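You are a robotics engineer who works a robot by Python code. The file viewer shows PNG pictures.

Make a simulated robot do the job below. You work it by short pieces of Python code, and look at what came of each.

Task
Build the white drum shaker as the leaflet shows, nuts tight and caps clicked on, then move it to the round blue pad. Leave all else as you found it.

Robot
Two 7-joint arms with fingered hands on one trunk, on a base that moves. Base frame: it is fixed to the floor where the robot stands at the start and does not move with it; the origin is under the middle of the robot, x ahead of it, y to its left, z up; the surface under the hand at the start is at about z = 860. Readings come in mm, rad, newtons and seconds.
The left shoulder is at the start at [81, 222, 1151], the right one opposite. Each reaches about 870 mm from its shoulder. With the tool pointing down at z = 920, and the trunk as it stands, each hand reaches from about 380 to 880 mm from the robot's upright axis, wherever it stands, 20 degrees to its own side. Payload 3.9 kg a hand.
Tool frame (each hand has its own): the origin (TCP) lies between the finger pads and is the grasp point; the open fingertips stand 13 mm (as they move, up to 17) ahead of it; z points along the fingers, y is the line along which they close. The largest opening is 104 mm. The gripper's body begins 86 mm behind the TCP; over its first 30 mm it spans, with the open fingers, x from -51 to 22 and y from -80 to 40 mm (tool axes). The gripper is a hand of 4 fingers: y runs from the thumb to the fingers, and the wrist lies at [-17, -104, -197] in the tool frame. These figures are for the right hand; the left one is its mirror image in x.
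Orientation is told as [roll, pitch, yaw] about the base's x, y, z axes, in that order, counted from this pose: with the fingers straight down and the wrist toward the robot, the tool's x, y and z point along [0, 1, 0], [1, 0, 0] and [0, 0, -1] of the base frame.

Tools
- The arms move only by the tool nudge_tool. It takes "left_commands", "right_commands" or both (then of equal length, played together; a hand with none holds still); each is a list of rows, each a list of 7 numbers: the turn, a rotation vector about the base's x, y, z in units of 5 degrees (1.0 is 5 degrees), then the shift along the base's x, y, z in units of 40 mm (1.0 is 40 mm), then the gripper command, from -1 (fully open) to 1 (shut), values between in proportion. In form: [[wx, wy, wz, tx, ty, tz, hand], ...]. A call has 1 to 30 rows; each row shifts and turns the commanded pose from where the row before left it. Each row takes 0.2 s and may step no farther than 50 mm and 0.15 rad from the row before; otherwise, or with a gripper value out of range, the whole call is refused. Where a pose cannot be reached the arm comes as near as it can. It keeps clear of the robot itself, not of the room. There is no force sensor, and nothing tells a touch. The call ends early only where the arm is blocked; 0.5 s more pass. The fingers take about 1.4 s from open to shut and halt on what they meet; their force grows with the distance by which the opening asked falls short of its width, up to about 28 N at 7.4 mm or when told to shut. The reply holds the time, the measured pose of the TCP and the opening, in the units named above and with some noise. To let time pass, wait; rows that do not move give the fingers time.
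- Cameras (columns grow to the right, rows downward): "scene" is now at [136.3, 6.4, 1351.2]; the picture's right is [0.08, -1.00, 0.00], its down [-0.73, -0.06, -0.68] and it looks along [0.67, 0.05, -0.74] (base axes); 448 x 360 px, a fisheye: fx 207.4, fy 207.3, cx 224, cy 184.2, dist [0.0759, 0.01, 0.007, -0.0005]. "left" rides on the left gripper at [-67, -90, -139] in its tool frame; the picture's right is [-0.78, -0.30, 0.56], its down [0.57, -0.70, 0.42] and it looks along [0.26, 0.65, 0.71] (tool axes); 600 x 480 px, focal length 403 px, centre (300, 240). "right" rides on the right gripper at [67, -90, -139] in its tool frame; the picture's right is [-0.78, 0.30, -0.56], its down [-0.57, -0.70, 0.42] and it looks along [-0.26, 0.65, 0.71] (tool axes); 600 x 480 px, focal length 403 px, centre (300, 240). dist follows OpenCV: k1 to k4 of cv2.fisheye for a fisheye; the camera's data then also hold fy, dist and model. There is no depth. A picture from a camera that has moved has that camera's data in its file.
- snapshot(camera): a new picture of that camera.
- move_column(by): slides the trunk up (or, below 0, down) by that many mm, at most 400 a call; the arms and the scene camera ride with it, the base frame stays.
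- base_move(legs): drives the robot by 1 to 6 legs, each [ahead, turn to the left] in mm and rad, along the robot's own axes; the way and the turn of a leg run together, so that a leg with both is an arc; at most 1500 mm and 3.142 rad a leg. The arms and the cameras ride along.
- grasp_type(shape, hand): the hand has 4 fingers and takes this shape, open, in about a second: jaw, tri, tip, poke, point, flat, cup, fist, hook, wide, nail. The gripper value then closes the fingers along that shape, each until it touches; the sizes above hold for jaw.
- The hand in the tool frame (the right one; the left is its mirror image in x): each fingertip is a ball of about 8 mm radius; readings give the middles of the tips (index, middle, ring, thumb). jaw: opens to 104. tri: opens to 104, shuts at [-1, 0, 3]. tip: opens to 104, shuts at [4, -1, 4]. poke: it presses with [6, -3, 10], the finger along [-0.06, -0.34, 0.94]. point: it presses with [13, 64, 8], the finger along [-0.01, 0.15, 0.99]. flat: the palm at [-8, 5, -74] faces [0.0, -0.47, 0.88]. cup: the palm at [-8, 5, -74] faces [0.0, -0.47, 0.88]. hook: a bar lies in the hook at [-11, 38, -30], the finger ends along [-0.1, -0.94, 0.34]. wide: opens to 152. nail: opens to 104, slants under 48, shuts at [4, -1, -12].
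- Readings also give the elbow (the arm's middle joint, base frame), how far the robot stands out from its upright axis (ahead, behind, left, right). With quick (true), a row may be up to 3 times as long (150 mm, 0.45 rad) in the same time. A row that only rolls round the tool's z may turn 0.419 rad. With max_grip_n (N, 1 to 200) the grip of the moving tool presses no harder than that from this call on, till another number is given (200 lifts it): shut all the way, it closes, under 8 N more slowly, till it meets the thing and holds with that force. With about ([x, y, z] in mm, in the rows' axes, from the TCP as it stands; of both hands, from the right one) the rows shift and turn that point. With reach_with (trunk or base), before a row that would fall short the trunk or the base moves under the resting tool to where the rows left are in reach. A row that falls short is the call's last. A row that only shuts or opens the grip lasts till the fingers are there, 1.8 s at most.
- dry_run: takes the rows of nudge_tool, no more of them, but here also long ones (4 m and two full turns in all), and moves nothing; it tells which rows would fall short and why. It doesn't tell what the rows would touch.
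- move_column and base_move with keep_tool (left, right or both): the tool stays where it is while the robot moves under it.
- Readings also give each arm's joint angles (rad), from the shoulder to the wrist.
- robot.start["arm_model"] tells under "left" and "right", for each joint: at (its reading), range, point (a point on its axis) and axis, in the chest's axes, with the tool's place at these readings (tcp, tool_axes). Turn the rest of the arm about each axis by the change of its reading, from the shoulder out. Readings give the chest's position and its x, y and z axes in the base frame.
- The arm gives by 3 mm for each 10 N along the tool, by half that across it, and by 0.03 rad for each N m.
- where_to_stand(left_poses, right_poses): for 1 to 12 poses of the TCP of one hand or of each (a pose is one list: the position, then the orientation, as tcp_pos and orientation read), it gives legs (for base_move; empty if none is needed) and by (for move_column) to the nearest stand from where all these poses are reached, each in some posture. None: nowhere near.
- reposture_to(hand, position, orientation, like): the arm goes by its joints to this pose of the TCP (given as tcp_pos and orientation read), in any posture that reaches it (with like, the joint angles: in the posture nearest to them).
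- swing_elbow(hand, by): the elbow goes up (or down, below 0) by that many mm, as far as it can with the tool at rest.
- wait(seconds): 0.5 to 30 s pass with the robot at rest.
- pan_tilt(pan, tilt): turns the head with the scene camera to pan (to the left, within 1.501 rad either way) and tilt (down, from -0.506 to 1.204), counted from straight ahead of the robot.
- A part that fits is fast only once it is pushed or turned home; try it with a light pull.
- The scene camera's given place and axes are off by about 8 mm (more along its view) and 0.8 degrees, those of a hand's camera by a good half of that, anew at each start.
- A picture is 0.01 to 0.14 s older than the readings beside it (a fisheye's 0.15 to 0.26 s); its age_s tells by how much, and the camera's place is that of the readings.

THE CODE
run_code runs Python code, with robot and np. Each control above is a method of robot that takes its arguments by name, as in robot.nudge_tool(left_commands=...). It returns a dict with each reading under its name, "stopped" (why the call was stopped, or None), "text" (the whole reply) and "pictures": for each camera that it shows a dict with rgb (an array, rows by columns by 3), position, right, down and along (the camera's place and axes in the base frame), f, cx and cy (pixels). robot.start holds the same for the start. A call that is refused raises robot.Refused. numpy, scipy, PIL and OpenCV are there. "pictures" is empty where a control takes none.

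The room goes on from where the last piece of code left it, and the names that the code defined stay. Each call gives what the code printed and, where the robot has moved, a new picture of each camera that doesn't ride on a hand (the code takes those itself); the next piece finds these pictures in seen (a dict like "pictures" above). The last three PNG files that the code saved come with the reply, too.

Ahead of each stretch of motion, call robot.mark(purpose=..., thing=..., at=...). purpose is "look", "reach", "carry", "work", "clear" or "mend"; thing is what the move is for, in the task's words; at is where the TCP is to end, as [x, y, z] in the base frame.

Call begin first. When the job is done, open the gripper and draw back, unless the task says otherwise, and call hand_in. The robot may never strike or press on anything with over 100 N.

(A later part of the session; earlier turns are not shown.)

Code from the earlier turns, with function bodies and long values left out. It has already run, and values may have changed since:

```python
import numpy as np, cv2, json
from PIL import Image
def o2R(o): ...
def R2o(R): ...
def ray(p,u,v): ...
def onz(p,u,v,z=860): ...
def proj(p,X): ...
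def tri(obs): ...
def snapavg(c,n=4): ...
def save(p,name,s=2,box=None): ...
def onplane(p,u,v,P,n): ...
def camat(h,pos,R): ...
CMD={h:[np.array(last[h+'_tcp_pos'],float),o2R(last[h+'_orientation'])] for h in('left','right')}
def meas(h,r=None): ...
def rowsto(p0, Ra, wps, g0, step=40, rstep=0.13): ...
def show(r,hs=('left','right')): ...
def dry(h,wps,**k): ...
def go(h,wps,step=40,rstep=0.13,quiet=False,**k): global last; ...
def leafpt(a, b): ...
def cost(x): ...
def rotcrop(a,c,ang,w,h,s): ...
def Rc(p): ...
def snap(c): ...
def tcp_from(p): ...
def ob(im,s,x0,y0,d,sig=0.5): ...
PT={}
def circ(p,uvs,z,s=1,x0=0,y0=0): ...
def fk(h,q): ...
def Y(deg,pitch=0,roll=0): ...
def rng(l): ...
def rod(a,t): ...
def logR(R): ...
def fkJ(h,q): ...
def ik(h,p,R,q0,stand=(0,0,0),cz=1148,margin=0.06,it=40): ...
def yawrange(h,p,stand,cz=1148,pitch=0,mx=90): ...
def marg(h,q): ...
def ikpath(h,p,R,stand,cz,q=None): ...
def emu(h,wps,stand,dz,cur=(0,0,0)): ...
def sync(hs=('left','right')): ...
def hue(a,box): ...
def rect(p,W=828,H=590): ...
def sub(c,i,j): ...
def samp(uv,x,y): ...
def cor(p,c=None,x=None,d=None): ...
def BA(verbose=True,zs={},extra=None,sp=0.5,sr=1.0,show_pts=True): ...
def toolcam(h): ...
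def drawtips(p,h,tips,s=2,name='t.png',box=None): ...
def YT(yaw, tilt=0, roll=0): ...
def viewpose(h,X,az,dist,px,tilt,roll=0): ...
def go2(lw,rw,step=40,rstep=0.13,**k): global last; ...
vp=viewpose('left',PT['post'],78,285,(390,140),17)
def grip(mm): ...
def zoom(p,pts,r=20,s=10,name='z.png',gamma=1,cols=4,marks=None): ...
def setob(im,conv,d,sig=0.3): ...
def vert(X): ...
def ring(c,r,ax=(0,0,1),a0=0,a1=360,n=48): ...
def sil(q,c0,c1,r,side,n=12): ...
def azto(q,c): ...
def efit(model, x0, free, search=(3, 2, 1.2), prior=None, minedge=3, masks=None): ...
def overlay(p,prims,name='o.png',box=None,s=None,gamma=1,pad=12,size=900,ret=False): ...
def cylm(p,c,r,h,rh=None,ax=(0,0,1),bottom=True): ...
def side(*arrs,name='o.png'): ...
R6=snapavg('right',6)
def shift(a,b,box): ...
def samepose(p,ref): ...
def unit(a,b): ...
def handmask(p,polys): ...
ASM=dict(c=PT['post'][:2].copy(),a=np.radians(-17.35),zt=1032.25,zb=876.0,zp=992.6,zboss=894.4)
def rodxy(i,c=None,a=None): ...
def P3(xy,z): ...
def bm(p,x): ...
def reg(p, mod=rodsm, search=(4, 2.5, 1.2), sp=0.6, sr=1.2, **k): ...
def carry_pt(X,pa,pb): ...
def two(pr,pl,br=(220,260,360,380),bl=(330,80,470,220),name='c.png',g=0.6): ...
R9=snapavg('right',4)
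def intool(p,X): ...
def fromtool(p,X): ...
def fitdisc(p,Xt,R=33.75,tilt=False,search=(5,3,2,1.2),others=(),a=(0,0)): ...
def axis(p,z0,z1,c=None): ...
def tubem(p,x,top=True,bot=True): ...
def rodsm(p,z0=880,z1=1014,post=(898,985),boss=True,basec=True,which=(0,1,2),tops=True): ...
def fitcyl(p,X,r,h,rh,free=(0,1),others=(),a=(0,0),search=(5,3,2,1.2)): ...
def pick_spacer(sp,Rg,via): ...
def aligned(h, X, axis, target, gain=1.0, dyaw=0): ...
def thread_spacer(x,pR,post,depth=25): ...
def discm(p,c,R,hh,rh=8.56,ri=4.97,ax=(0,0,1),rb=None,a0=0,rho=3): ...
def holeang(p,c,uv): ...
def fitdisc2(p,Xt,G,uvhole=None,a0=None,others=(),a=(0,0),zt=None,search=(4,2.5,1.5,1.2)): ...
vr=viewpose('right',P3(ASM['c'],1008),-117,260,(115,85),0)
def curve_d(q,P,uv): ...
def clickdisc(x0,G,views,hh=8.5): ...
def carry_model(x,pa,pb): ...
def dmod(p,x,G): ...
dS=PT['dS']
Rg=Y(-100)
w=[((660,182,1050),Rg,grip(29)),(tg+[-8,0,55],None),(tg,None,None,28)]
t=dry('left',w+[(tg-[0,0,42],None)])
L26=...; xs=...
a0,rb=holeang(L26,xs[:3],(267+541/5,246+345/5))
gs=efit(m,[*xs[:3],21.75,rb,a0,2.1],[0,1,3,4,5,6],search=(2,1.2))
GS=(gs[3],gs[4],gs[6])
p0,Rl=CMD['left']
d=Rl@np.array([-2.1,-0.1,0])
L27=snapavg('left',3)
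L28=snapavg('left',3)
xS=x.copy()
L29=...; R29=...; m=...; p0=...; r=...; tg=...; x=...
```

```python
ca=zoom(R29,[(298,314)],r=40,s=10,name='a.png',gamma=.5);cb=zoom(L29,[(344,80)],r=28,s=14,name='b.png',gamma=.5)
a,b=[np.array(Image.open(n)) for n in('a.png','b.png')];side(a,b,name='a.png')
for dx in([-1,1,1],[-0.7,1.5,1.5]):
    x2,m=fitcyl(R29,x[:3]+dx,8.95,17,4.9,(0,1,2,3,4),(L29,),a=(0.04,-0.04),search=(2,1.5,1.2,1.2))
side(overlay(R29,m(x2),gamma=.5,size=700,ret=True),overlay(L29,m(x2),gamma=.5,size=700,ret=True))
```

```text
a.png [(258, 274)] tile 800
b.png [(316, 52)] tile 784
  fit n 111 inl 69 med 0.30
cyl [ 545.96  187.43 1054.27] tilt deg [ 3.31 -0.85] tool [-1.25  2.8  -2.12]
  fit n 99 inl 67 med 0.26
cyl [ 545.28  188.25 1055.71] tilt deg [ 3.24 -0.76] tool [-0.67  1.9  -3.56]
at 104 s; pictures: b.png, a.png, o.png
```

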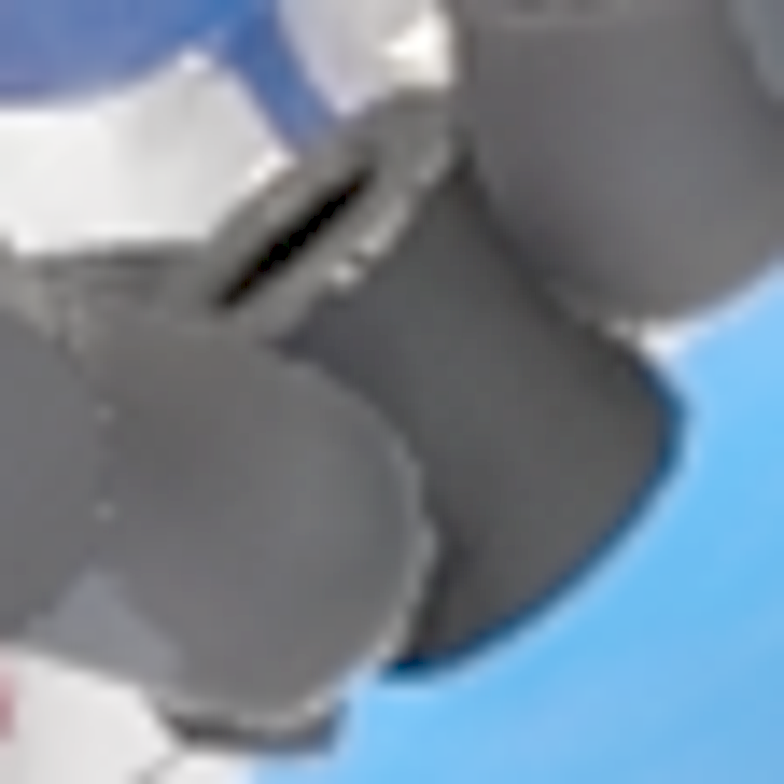

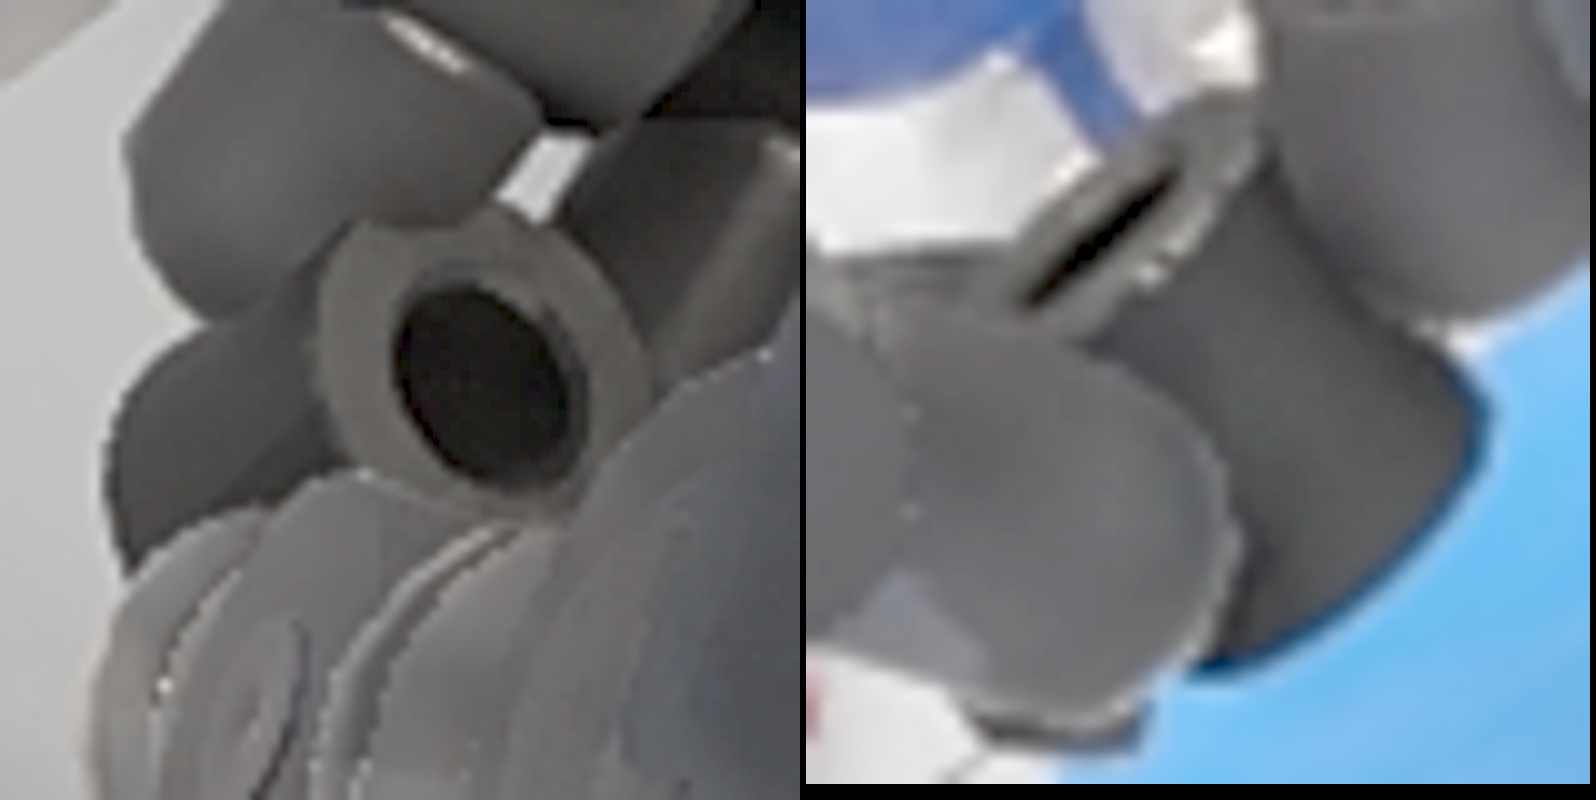

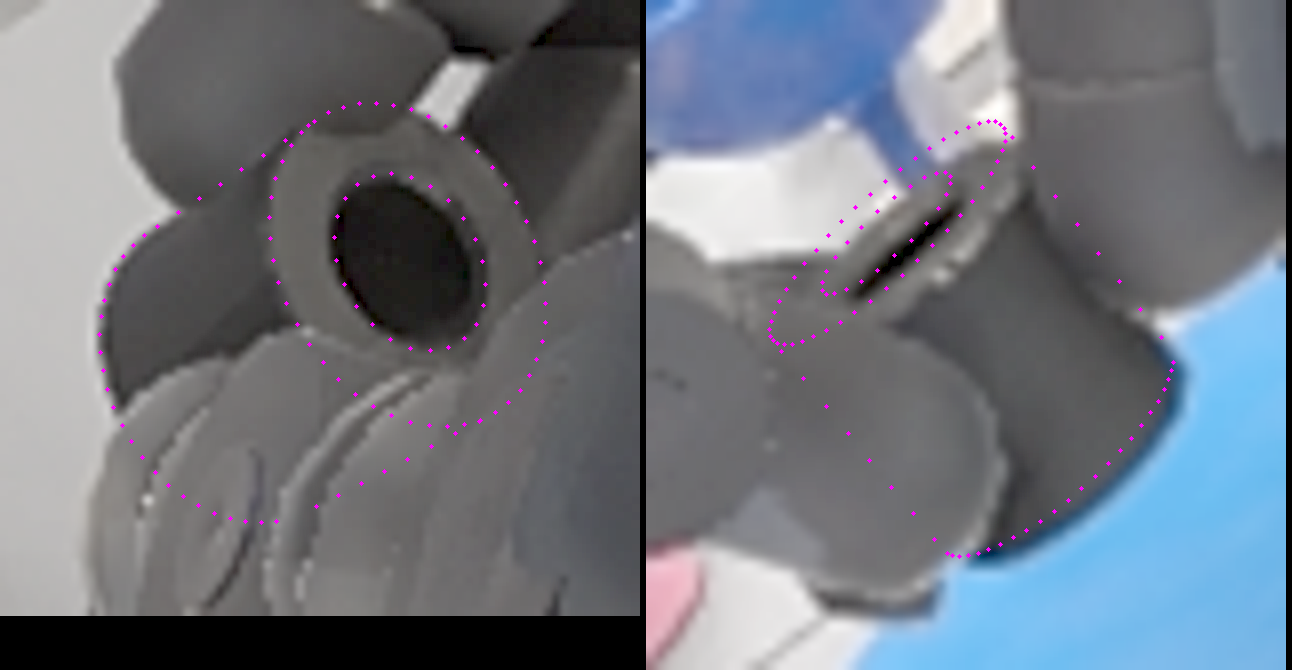

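```python
x[0]-=0.4
ok=thread_spacer(x,R29,955,depth=22)
```

```text
right pos [ 540.   193.2 1007.4] ori [0.0, -0.049, -0.31] open 8.7 err [-0.49 -0.14 -0.85] rerr 0.005
  reg right [ 0.26  0.03  0.96  0.15 -0.45  0.55] n 178 inl 145
  reg left [-0.63  1.88 -0.48  5.06 -0.27 -0.24] n 178 inl 157
  fit n 141 inl 103 med 0.31
cyl [ 543.3   190.53 1011.94] tilt deg [0.72 0.13] tool [-0.84  1.98 -3.09]
bottom [543.08 190.49 994.95] e [-0.5  -0.58]
right pos [540.4 193.3 986.9] ori [-0.001, -0.052, -0.312] open 8.6 err [0.4  0.54 0.65] rerr 0.005
at 107 s; pictures: scene, o.png, c.png
```

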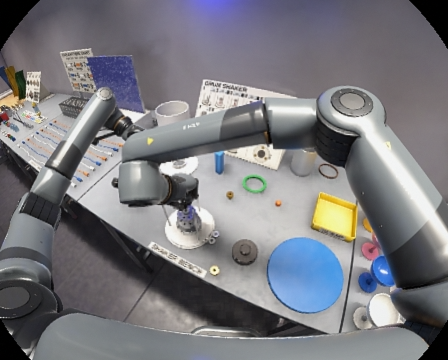

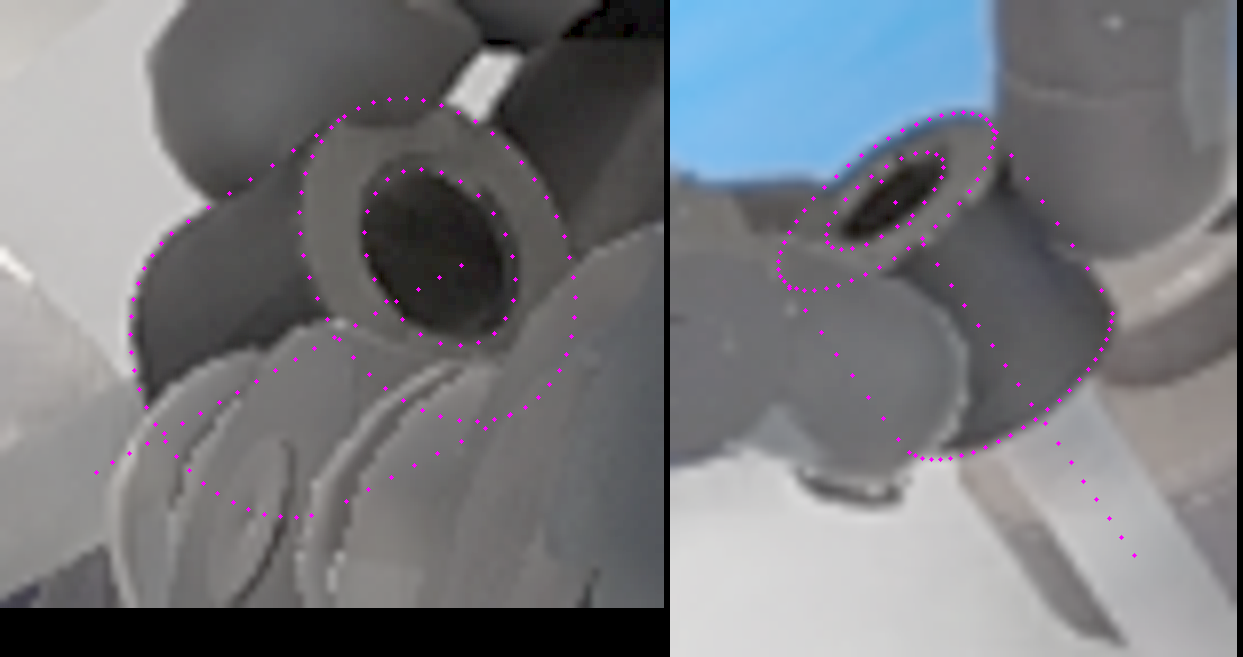

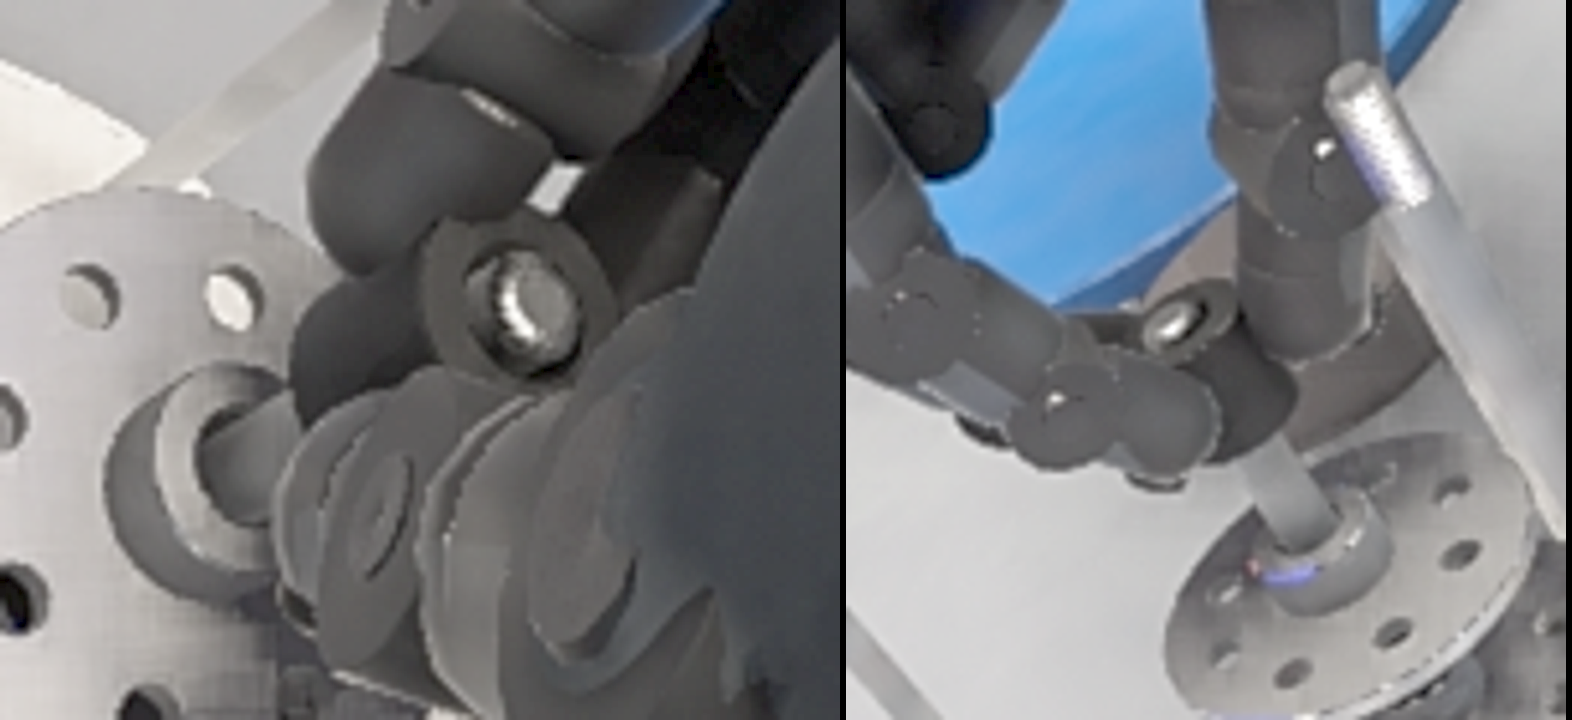

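```python
p0=CMD['right'][0].copy()
robot.mark(purpose='clear',thing='black spacer',at=[p0[0],p0[1],1058])
r=go('right',[(None,None,grip(28)),(p0+[0,0,20],None,None,10),([p0[0],p0[1],1058],None,None,30)],quiet=True)
oc=PT['org'];Rg=Y(5);tg=P3(oc[:2],898)-Rg@np.array([-0.8,0,0])
robot.mark(purpose='reach',thing='orange cap',at=[tg[0],tg[1],875])
r=go('right',[((570,115,1058),Y(-10),grip(33)),(tg+[-12,25,60],Rg),(tg,None,None,25)],step=45)
R30=snapavg('right',4);L30=snapavg('left',3);save(L30,'l.png',3,(280,20,600,360))
def capm(p,x,r=10.3,rt=6.7,h=16,hc=3):
    a=unit(x[3],x[4]);c=np.array(x[:3]);q=cor(p);az=azto(q,c)
    return [(p,*ring(c,rt,a,n=36)),(p,*ring(c-hc*a,r,a,n=48)),(p,*ring(c-h*a,r,a,az-80,az+80,24))]+[(p,*sil(q,c-h*a,c-hc*a,r,s,8)) for s in(1,-1)]
m=lambda x:capm(R30,x,*x[5:])+capm(R9,x,*x[5:])
xc=efit(m,[*oc,0,0,10.3,6.7,16,3],[0,1,2,5,6,7,8],search=(4,3,2,1.2));print(xc,intool(R30,xc[:3]))
side(overlay(R30,m(xc),size=800,ret=True,pad=20),overlay(R9,m(xc),size=700,ret=True))
```

```text
right pos [682.1 -91.4 897.9] ori [-0.001, 0.004, 0.083] open 33.5 err [ 0.37 -1.59 -0.1 ] rerr 0.006
  fit n 194 inl 152 med 0.18
[682.83 -91.44 875.44   0.     0.     9.96   6.72  15.06   2.49] [-0.79  0.54 22.9 ]
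at 112 s; pictures: scene, l.png, o.png
```

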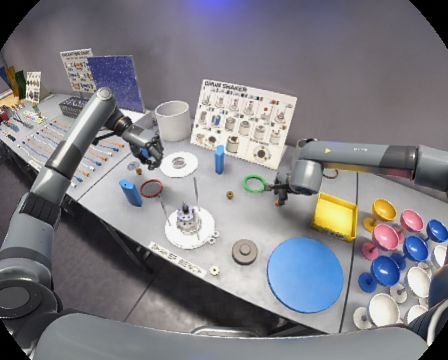

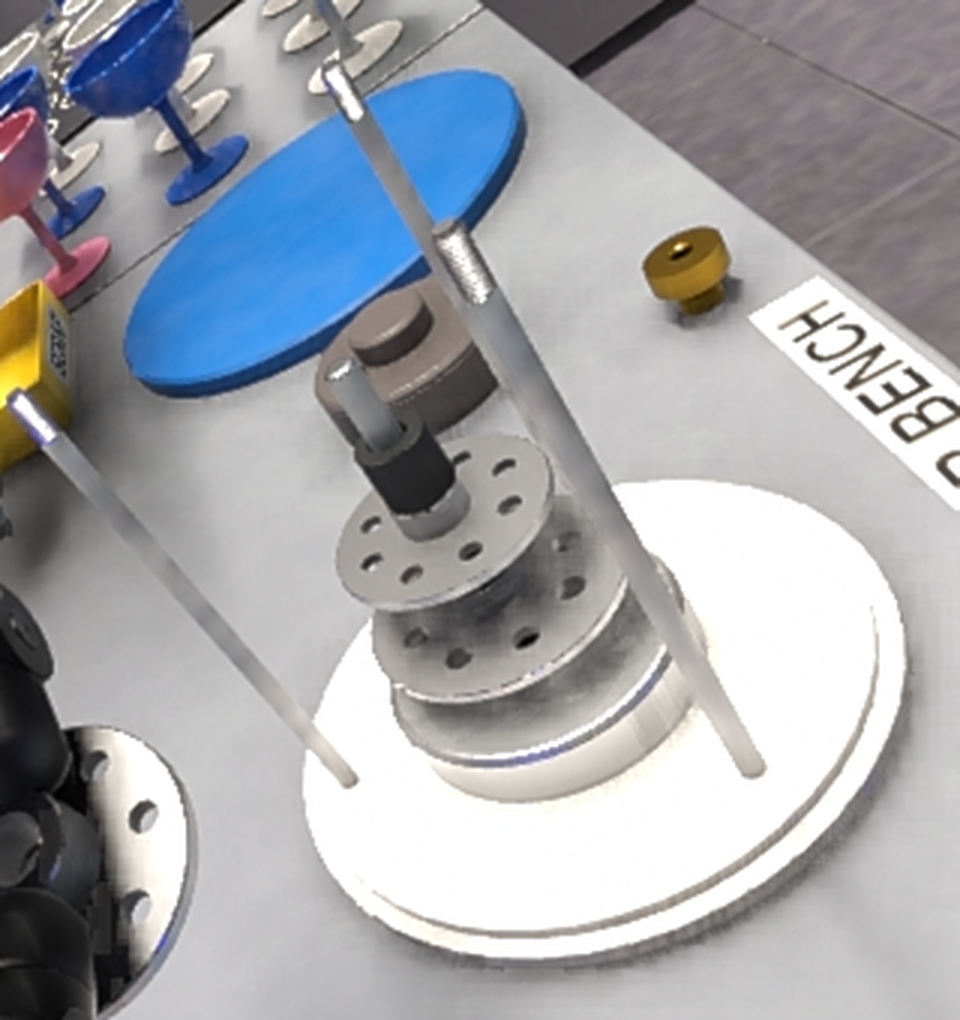

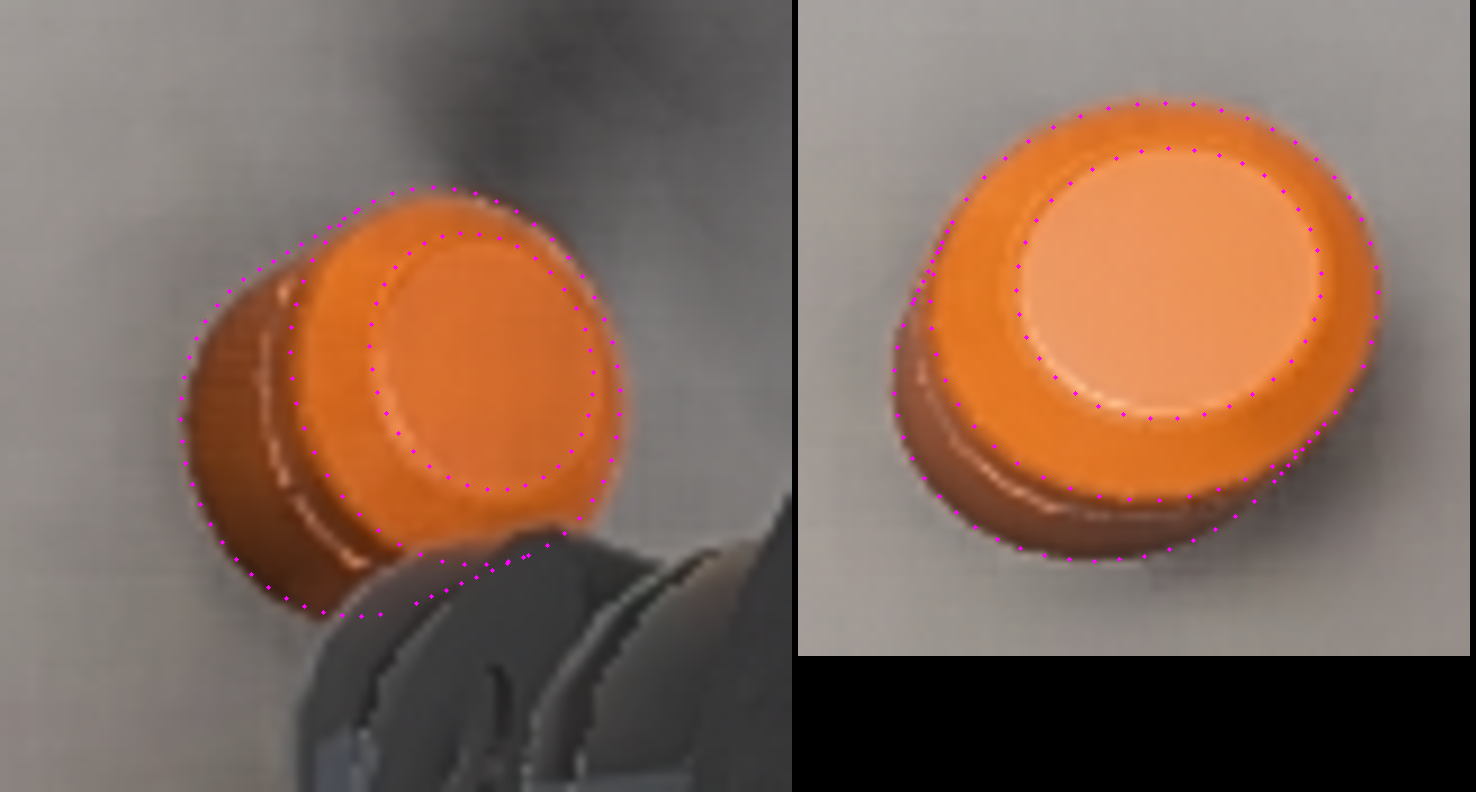

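```python
CG=(9.9,6.65,15,2.5)
m=lambda x:capm(R30,x,*CG);xc=efit(m,[*onz(cor(R30),*proj(cor(R30),xc[:3])[0],877.3),0,0],[0,1],search=(3,2,1.2));T=intool(R30,xc[:3]);print(xc,T)
e=Rg@np.array([T[0]+0.8,T[1]+0.3,0]);print(e);p0=CMD['right'][0].copy()
r=go('right',[(p0+[e[0],e[1],-12],None,grip(29)),(p0+[e[0],e[1],-23.7],None),(None,None,1.0)],max_grip_n=8);print(r['right_fingertips'])
robot.mark(purpose='carry',thing='orange cap',at=list(vr[0]))
p0=CMD['right'][0].copy()
r=go('right',[(p0+[0,0,25],None,None,13),(p0+[-25,25,110],Y(15)),(vr[0]+[0,-4,6],vr[1])]);print(r['right_fingertips'])
robot.mark(purpose='carry',thing='small disc',at=[546,187,980])
Rp=Y(-107);tg=P3(ASM['c'],1046)-Rp@np.array([-3.5,-2,0])
r=go('left',[(tg+[20,35,6],Rp,None,30),(tg,None,None,16)],max_grip_n=5)
L31=snapavg('left',4);R31=snapavg('right',4);print(r['left_fingertips'])
reg(L31,post=(970,988));reg(R31,post=(970,988))
cL=zoom(L31,[(302,310)],r=55,s=10,name='a.png',gamma=.55);cR=zoom(R31,[tuple(proj(cor(R31),P3(ASM['c'],1050))[0])],r=55,s=10,name='b.png',gamma=.7)
```

```text
fit n 96 inl 72 med 0.21
[681.51 -91.35 877.3    0.     0.  ] [-0.59 -0.78 21.04]
[-0.5   0.16  0.  ]
right pos [680.1 -88.6 874.2] ori [-0.001, 0.002, 0.083] open 14.5 err [-1.13  1.05 -0.1 ] rerr 0.005
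[[8.0, 11.3, 3.5], [-10.9, 13.8, 3.6], [-30.2, -7.1, -54.7], [-0.3, -15.5, 2.6]]
right pos [ 564.9   27.3 1055.2] ori [-0.001, -0.001, 0.722] open 11.8 err [-1.23 -0.93 -1.71] rerr 0.005
[[7.9, 11.0, 2.7], [-10.9, 14.8, 4.5], [-29.3, -5.4, -64.6], [0.0, -15.5, 3.4]]
left pos [ 544.3  186.1 1043.5] ori [-0.003, 0.003, -1.867] open 11.9 err [-1.05 -0.87 -2.5 ] rerr 0.004
[[-7.5, 10.6, -11.6], [11.1, -2.5, -55.3], [29.7, -5.1, -62.9], [0.2, -18.3, -11.9]]
  reg left [-0.04 -0.72 -0.29  0.32  1.66 -0.37] n 169 inl 141
  reg right [ 0.4   0.46  0.03 -0.2  -0.84 -1.73] n 188 inl 172
a.png [(247, 255)] tile 1100
b.png [(72, -28)] tile 1100
at 119 s; pictures: scene, a.png, b.png
```

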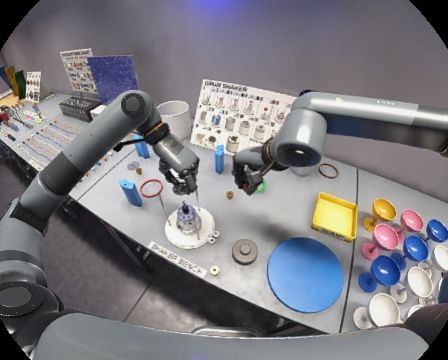

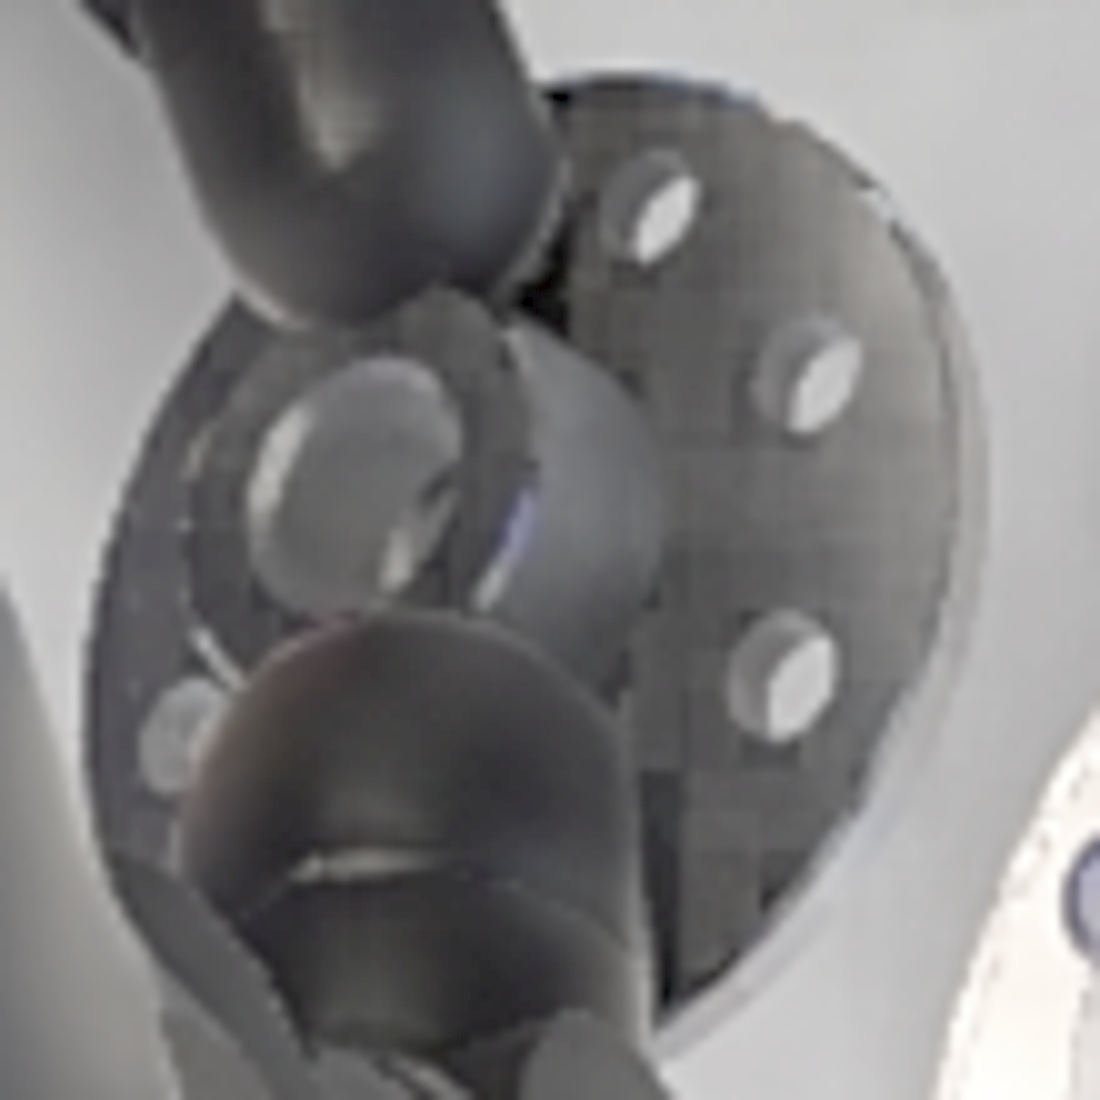

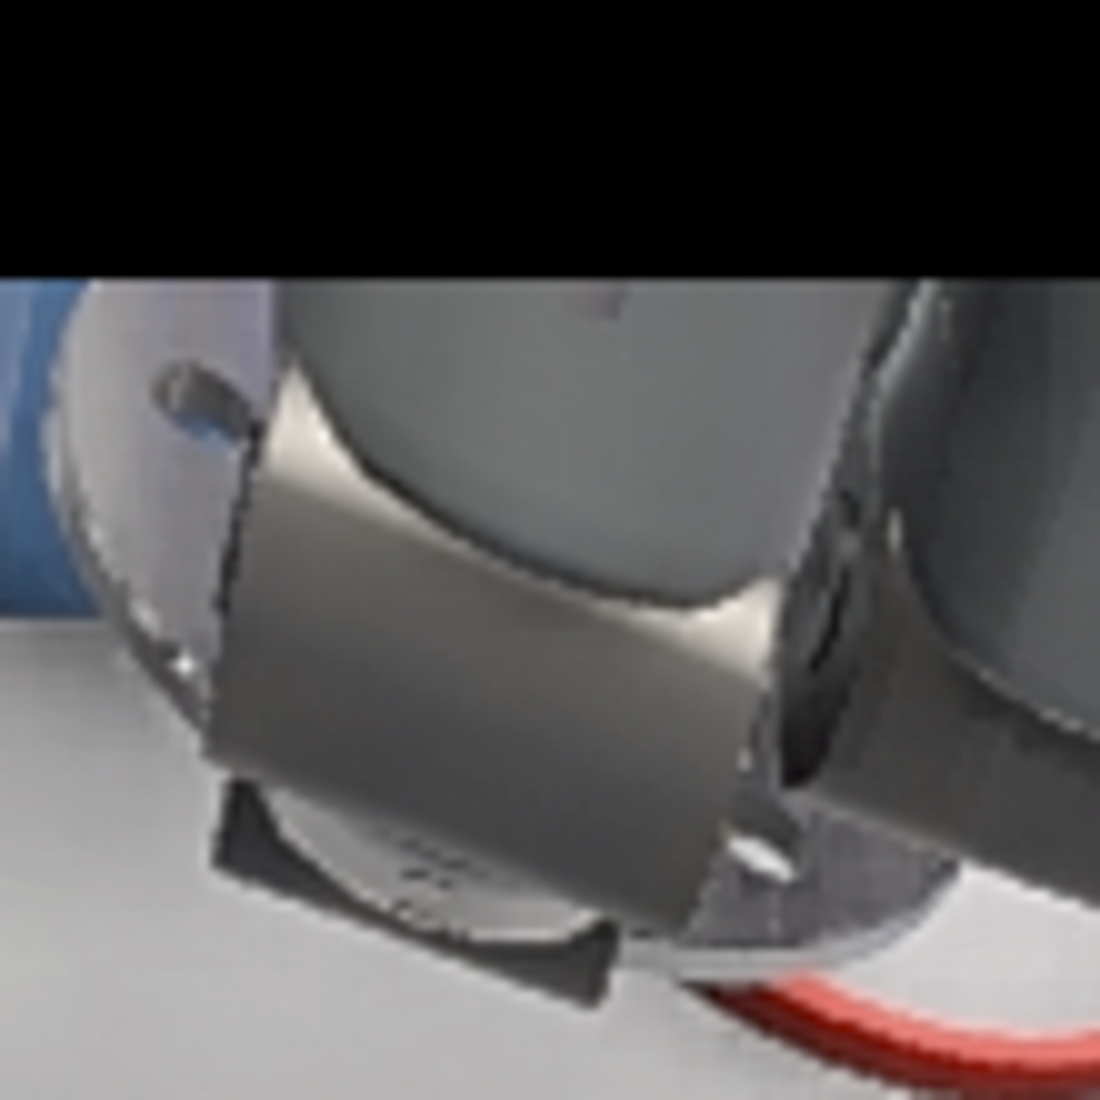

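```python
vL=(L31,cL,dict(holes=[(652,208),(807,375),(783,677),(192,735)],hub=(357,487),rim=[(550,95),(640,77),(790,130),(900,240),(957,450),(925,680),(830,860),(700,990),(230,305),(120,505),(85,700)]))
vR=(R31,cR,dict(holes=[(205,402),(752,842)],rim=[(85,300),(65,430),(110,560),(190,680),(720,948),(820,942),(920,895)]))
x0=carry_model(xS,L28,L31);xb=clickdisc(x0,GS,[vL]);xb=clickdisc(xb,GS,[vL,vR])
ax=unit(*xb[3:5]);print('underside',xb[:3]-11.3*ax,ASM['c'])
if np.linalg.norm(xb[:2]-ASM['c'])<5 and np.abs(xb[3:5]).max()<0.15:
    p1,Q1=aligned('left',xb[:3]-11.3*ax,ax,P3(ASM['c'],996),0.9)
    r=go('left',[(p1,Q1,None,13)])
    L32=snapavg('left',3);R32=snapavg('right',3);reg(L32,post=None);samepose(R32,R31);print(shift(R31,R32,(0,230,170,330)))
    y=carry_model(xb,L31,L32);u=y[:3]-11.3*unit(*y[3:5]);print(y,np.degrees(y[3:5]),'underside',u,'e',ASM['c']-u[:2])
    side(overlay(L32,dmod(L32,y,GS)+axis(L32,965,1008),gamma=.6,size=800,ret=True),overlay(R32,dmod(R32,y,GS)+axis(R32,950,1008),gamma=.7,size=900,ret=True))
```

```text
rms 0.41 [ 543.    188.15 1055.99] [-0.52 -3.23] tool [ -3.13  -2.46 -11.89]
rms 0.54 [ 542.96  189.17 1057.44] [ 0.32 -3.91] tool [ -3.47  -3.44 -13.33]
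underside [ 542.89  189.94 1046.17] [542.59 189.91]
left pos [545.6 186.3 992.5] ori [0.018, -0.057, -1.869] open 11.9 err [ 0.55 -0.64 -3.53] rerr 0.005
  reg left [-1.2  -1.02 -0.04 -0.29  1.84  0.51] n 124 inl 94
[-0.27  0.67]
[ 543.12  190.43 1006.38    0.01   -0.01   22.47] [ 0.37 -0.35] underside [543.05 190.5  995.08] e [-0.46 -0.59]
at 120 s; pictures: scene, o.png
```

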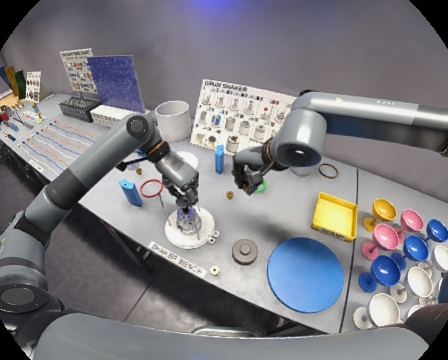

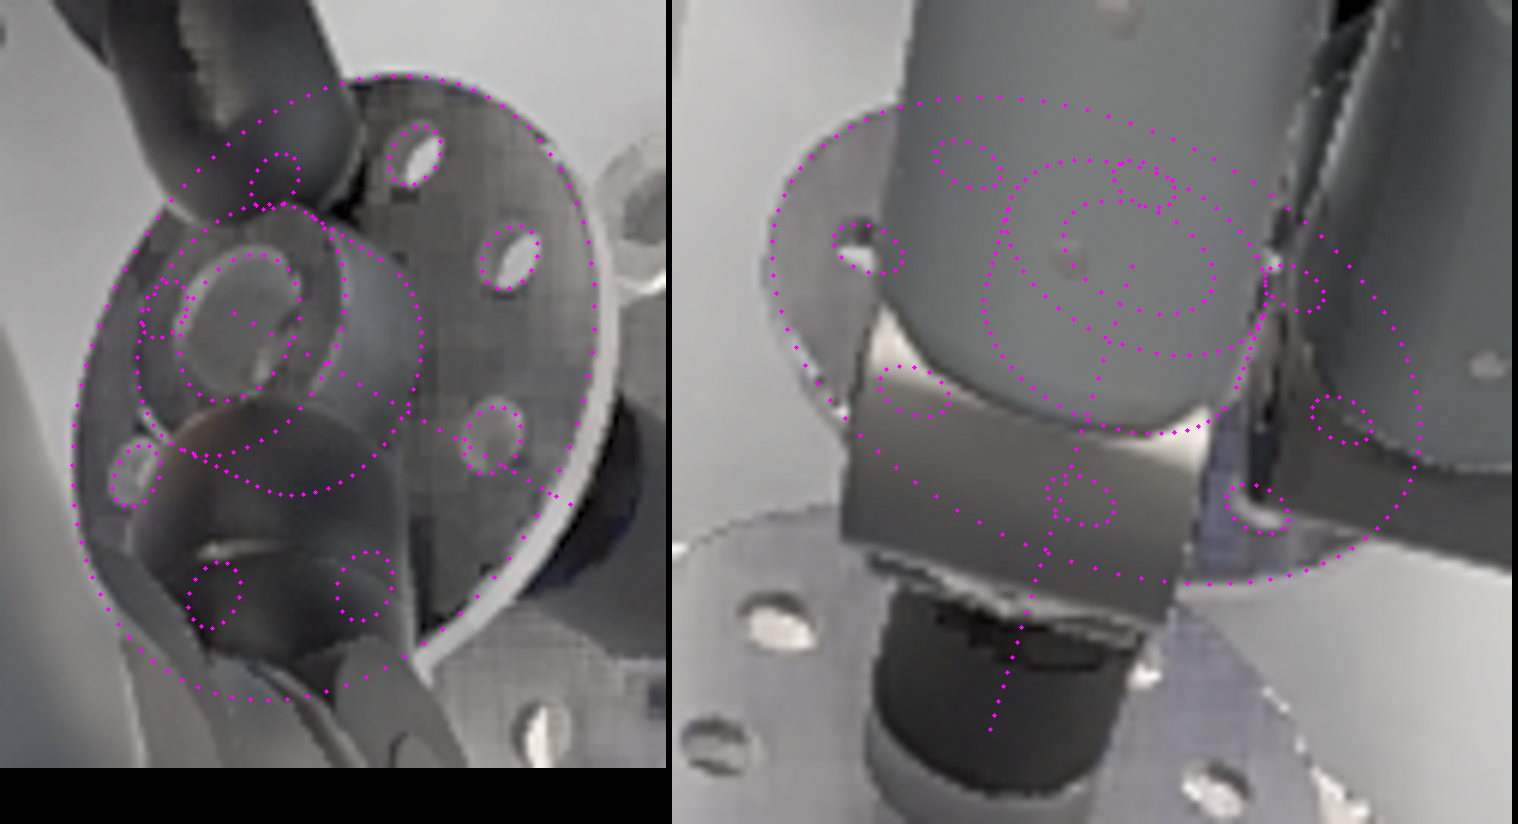

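```python
p0=CMD['left'][0]+[-0.25,-0.45,0]
r=go('left',[(p0+[0,0,-1],None),(p0+[0,0,-8],None,None,2.5),(p0+[0,0,-22],None,None,4.7)])
two(snapavg('right',2),snapavg('left',2),(20,20,200,200),(210,220,410,420))
```

```text
left pos [544.2 187.5 971.1] ori [0.018, -0.055, -1.869] open 11.9 err [-0.6   1.01 -2.93] rerr 0.005
at 122 s; pictures: scene, c.png
```

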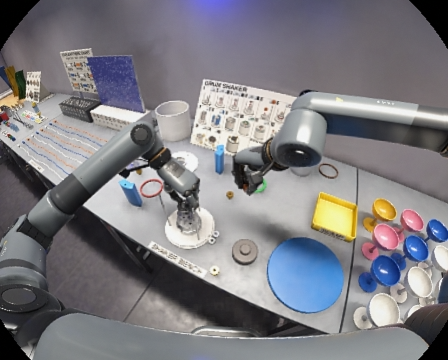

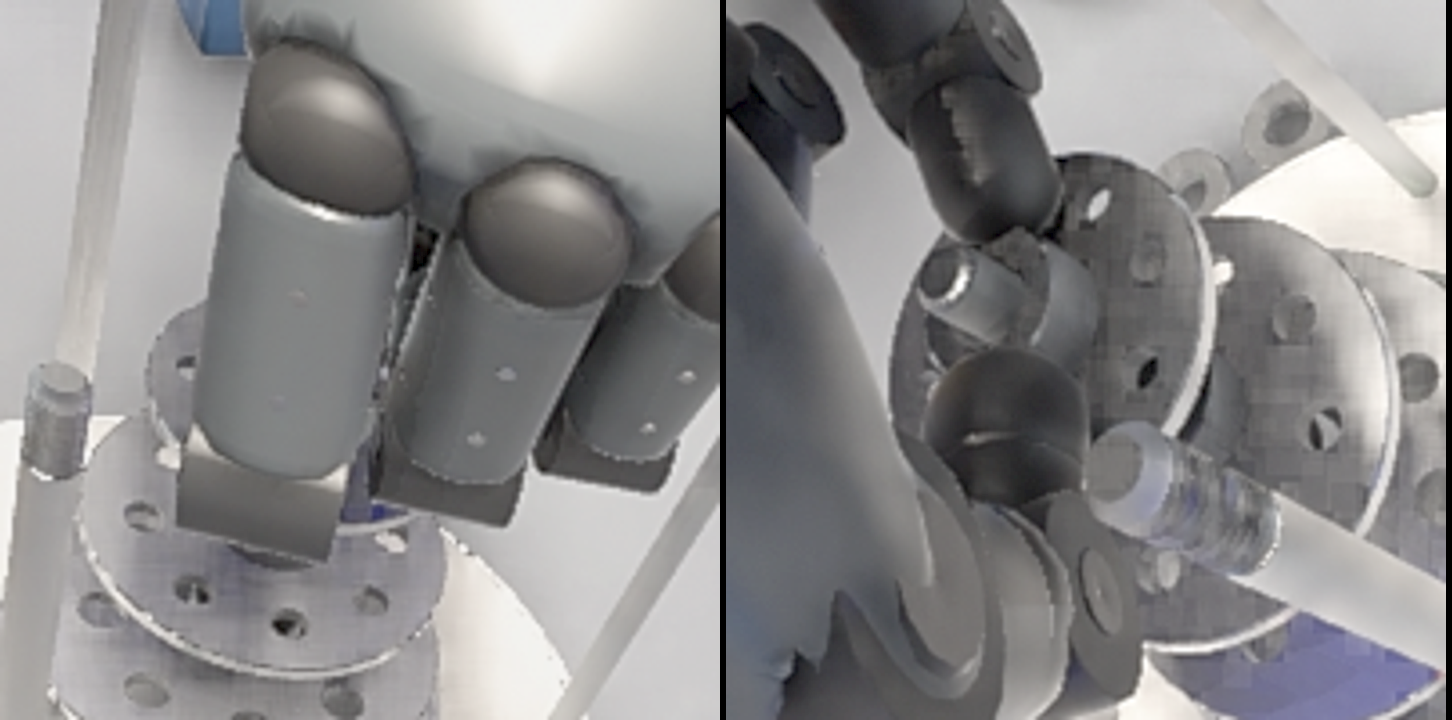

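```python
p0=CMD['left'][0].copy()
robot.mark(purpose='clear',thing='small disc',at=list(vp[0]))
r=go('left',[(None,None,grip(25)),(p0+[0,0,20],None,None,10),([p0[0],p0[1],1052],None,None,28),(vp[0]+[-20,-25,25],vp[1]),(vp[0]+[0,0,2],None)],quiet=True)
Ra=snapavg('right',3);save(Ra,'a.png',4,(0,60,220,330))
robot.mark(purpose='carry',thing='orange cap',at=[543,190,993])
Rp=Y(-22);tg=P3(ASM['c'],1050)-Rp@np.array([-1,0,0])
r=go('right',[(tg+[4,-25,6],Rp),(tg,Rp,None,14)],max_grip_n=8)
R33=snapavg('right',4);L33=snapavg('left',4);print(r['right_fingertips'])
reg(R33,post=(981,990));reg(L33,post=(981,990))
m=lambda x:capm(R33,x,*CG)+capm(L33,x,*CG);R33['mask']=R6['mask']
x=efit(m,[*fromtool(R33,[-1,-0.3,-3]),0,0],[0,1,2,3,4],search=(5,3,2,1.5,1.2));print(x,np.degrees(x[3:]),intool(R33,x[:3]))
side(overlay(R33,m(x),gamma=.7,size=750,ret=True),overlay(L33,m(x),gamma=.7,size=750,ret=True))
mm=lambda x:discm(L33,x[:3],21.72,8.5)+discm(Ra,x[:3],21.72,8.5)
samepose(Ra,R31);print('top disc hub',efit(mm,[*ASM['c'],979.5],[0,1,2]))
```

```text
right pos [ 543.2  191.5 1049.4] ori [-0.006, -0.001, -0.38] open 13.5 err [ 0.24  0.66 -0.6 ] rerr 0.007
[[7.8, 9.5, 2.8], [-10.9, 14.8, 4.5], [-29.3, -5.4, -64.6], [-0.1, -15.2, 2.7]]
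  reg right [-0.16 -0.16 -0.56  0.06 -0.86 -1.8 ] n 173 inl 153
  reg left [-0.37  0.04 -0.83  0.88 -0.78 -0.28] n 186 inl 148
  fit n 88 inl 66 med 0.24
[ 542.16  190.69 1054.78   -0.02    0.01] [-1.25  0.66] [-0.05 -1.21 -3.84]
  fit n 189 inl 114 med 0.35
top disc hub [542.34 190.   978.96]
at 129 s; pictures: scene, a.png, o.png
```

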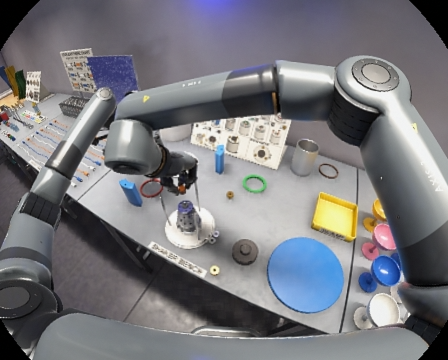

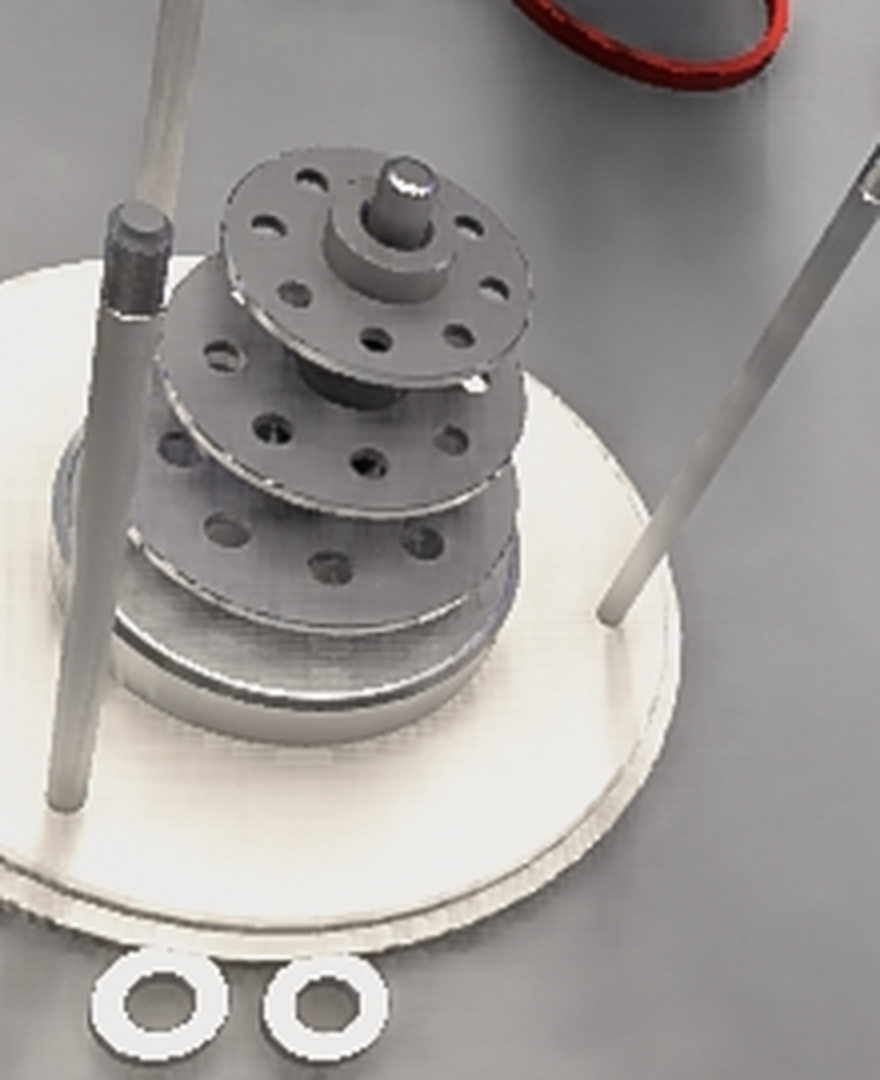

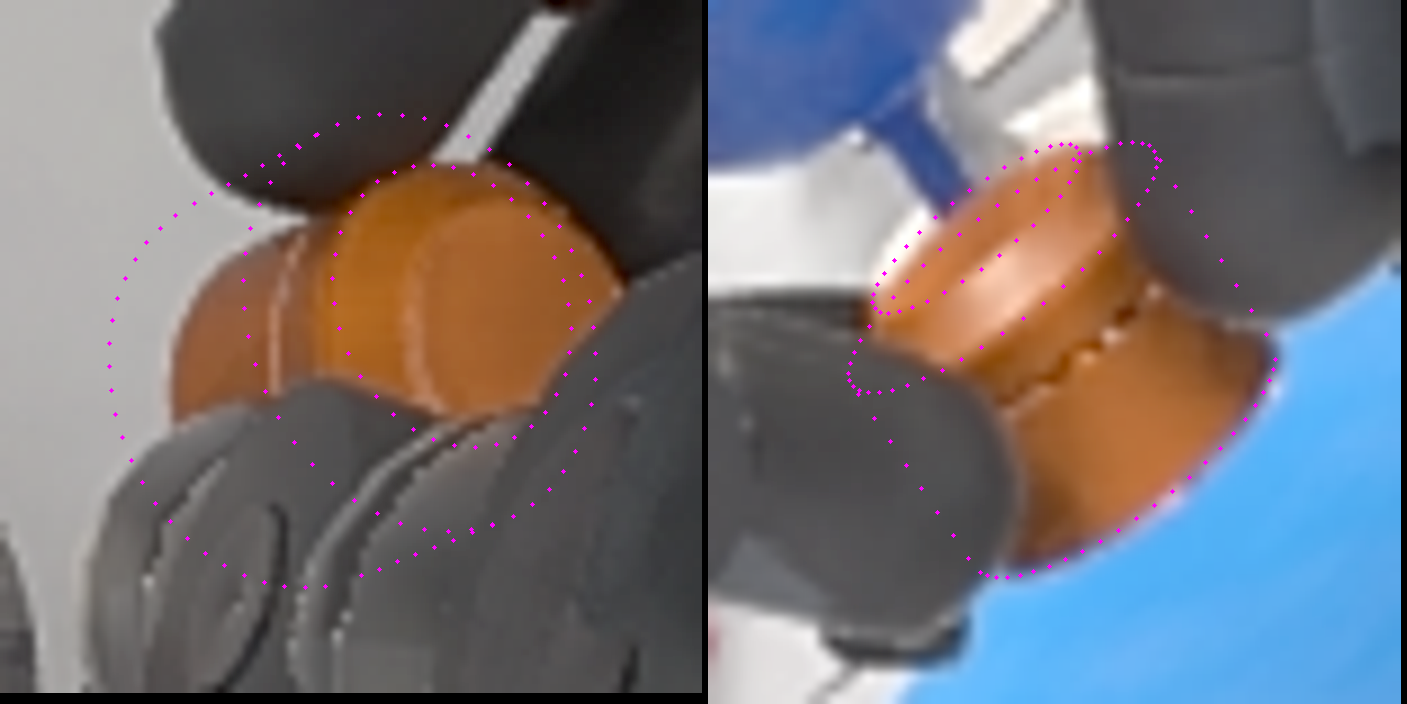

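```python
X0,res=tri([(cor(R33),*(proj(cor(R33),x[:3])[0]+[7.8,2.8])),(cor(L33),*(proj(cor(L33),x[:3])[0]+[0.8,1.2]))]);print(X0,res)
x=efit(m,[*X0,0,-0.03],[0,1,2,3,4],search=(2,1.5,1.2,1.2));print(x,np.degrees(x[3:]),intool(R33,x[:3]))
side(overlay(R33,m(x),gamma=.7,size=750,ret=True),overlay(L33,m(x),gamma=.7,size=750,ret=True))
```

```text
[ 541.72  185.93 1053.  ] [array([-0.9,  1.4]), array([-1.2,  0.1])]
  fit n 112 inl 91 med 0.19
[ 541.25  185.97 1053.09   -0.01   -0.03] [-0.73 -1.44] [-4.75 -0.31 -2.11]
at 129 s; pictures: o.png
```

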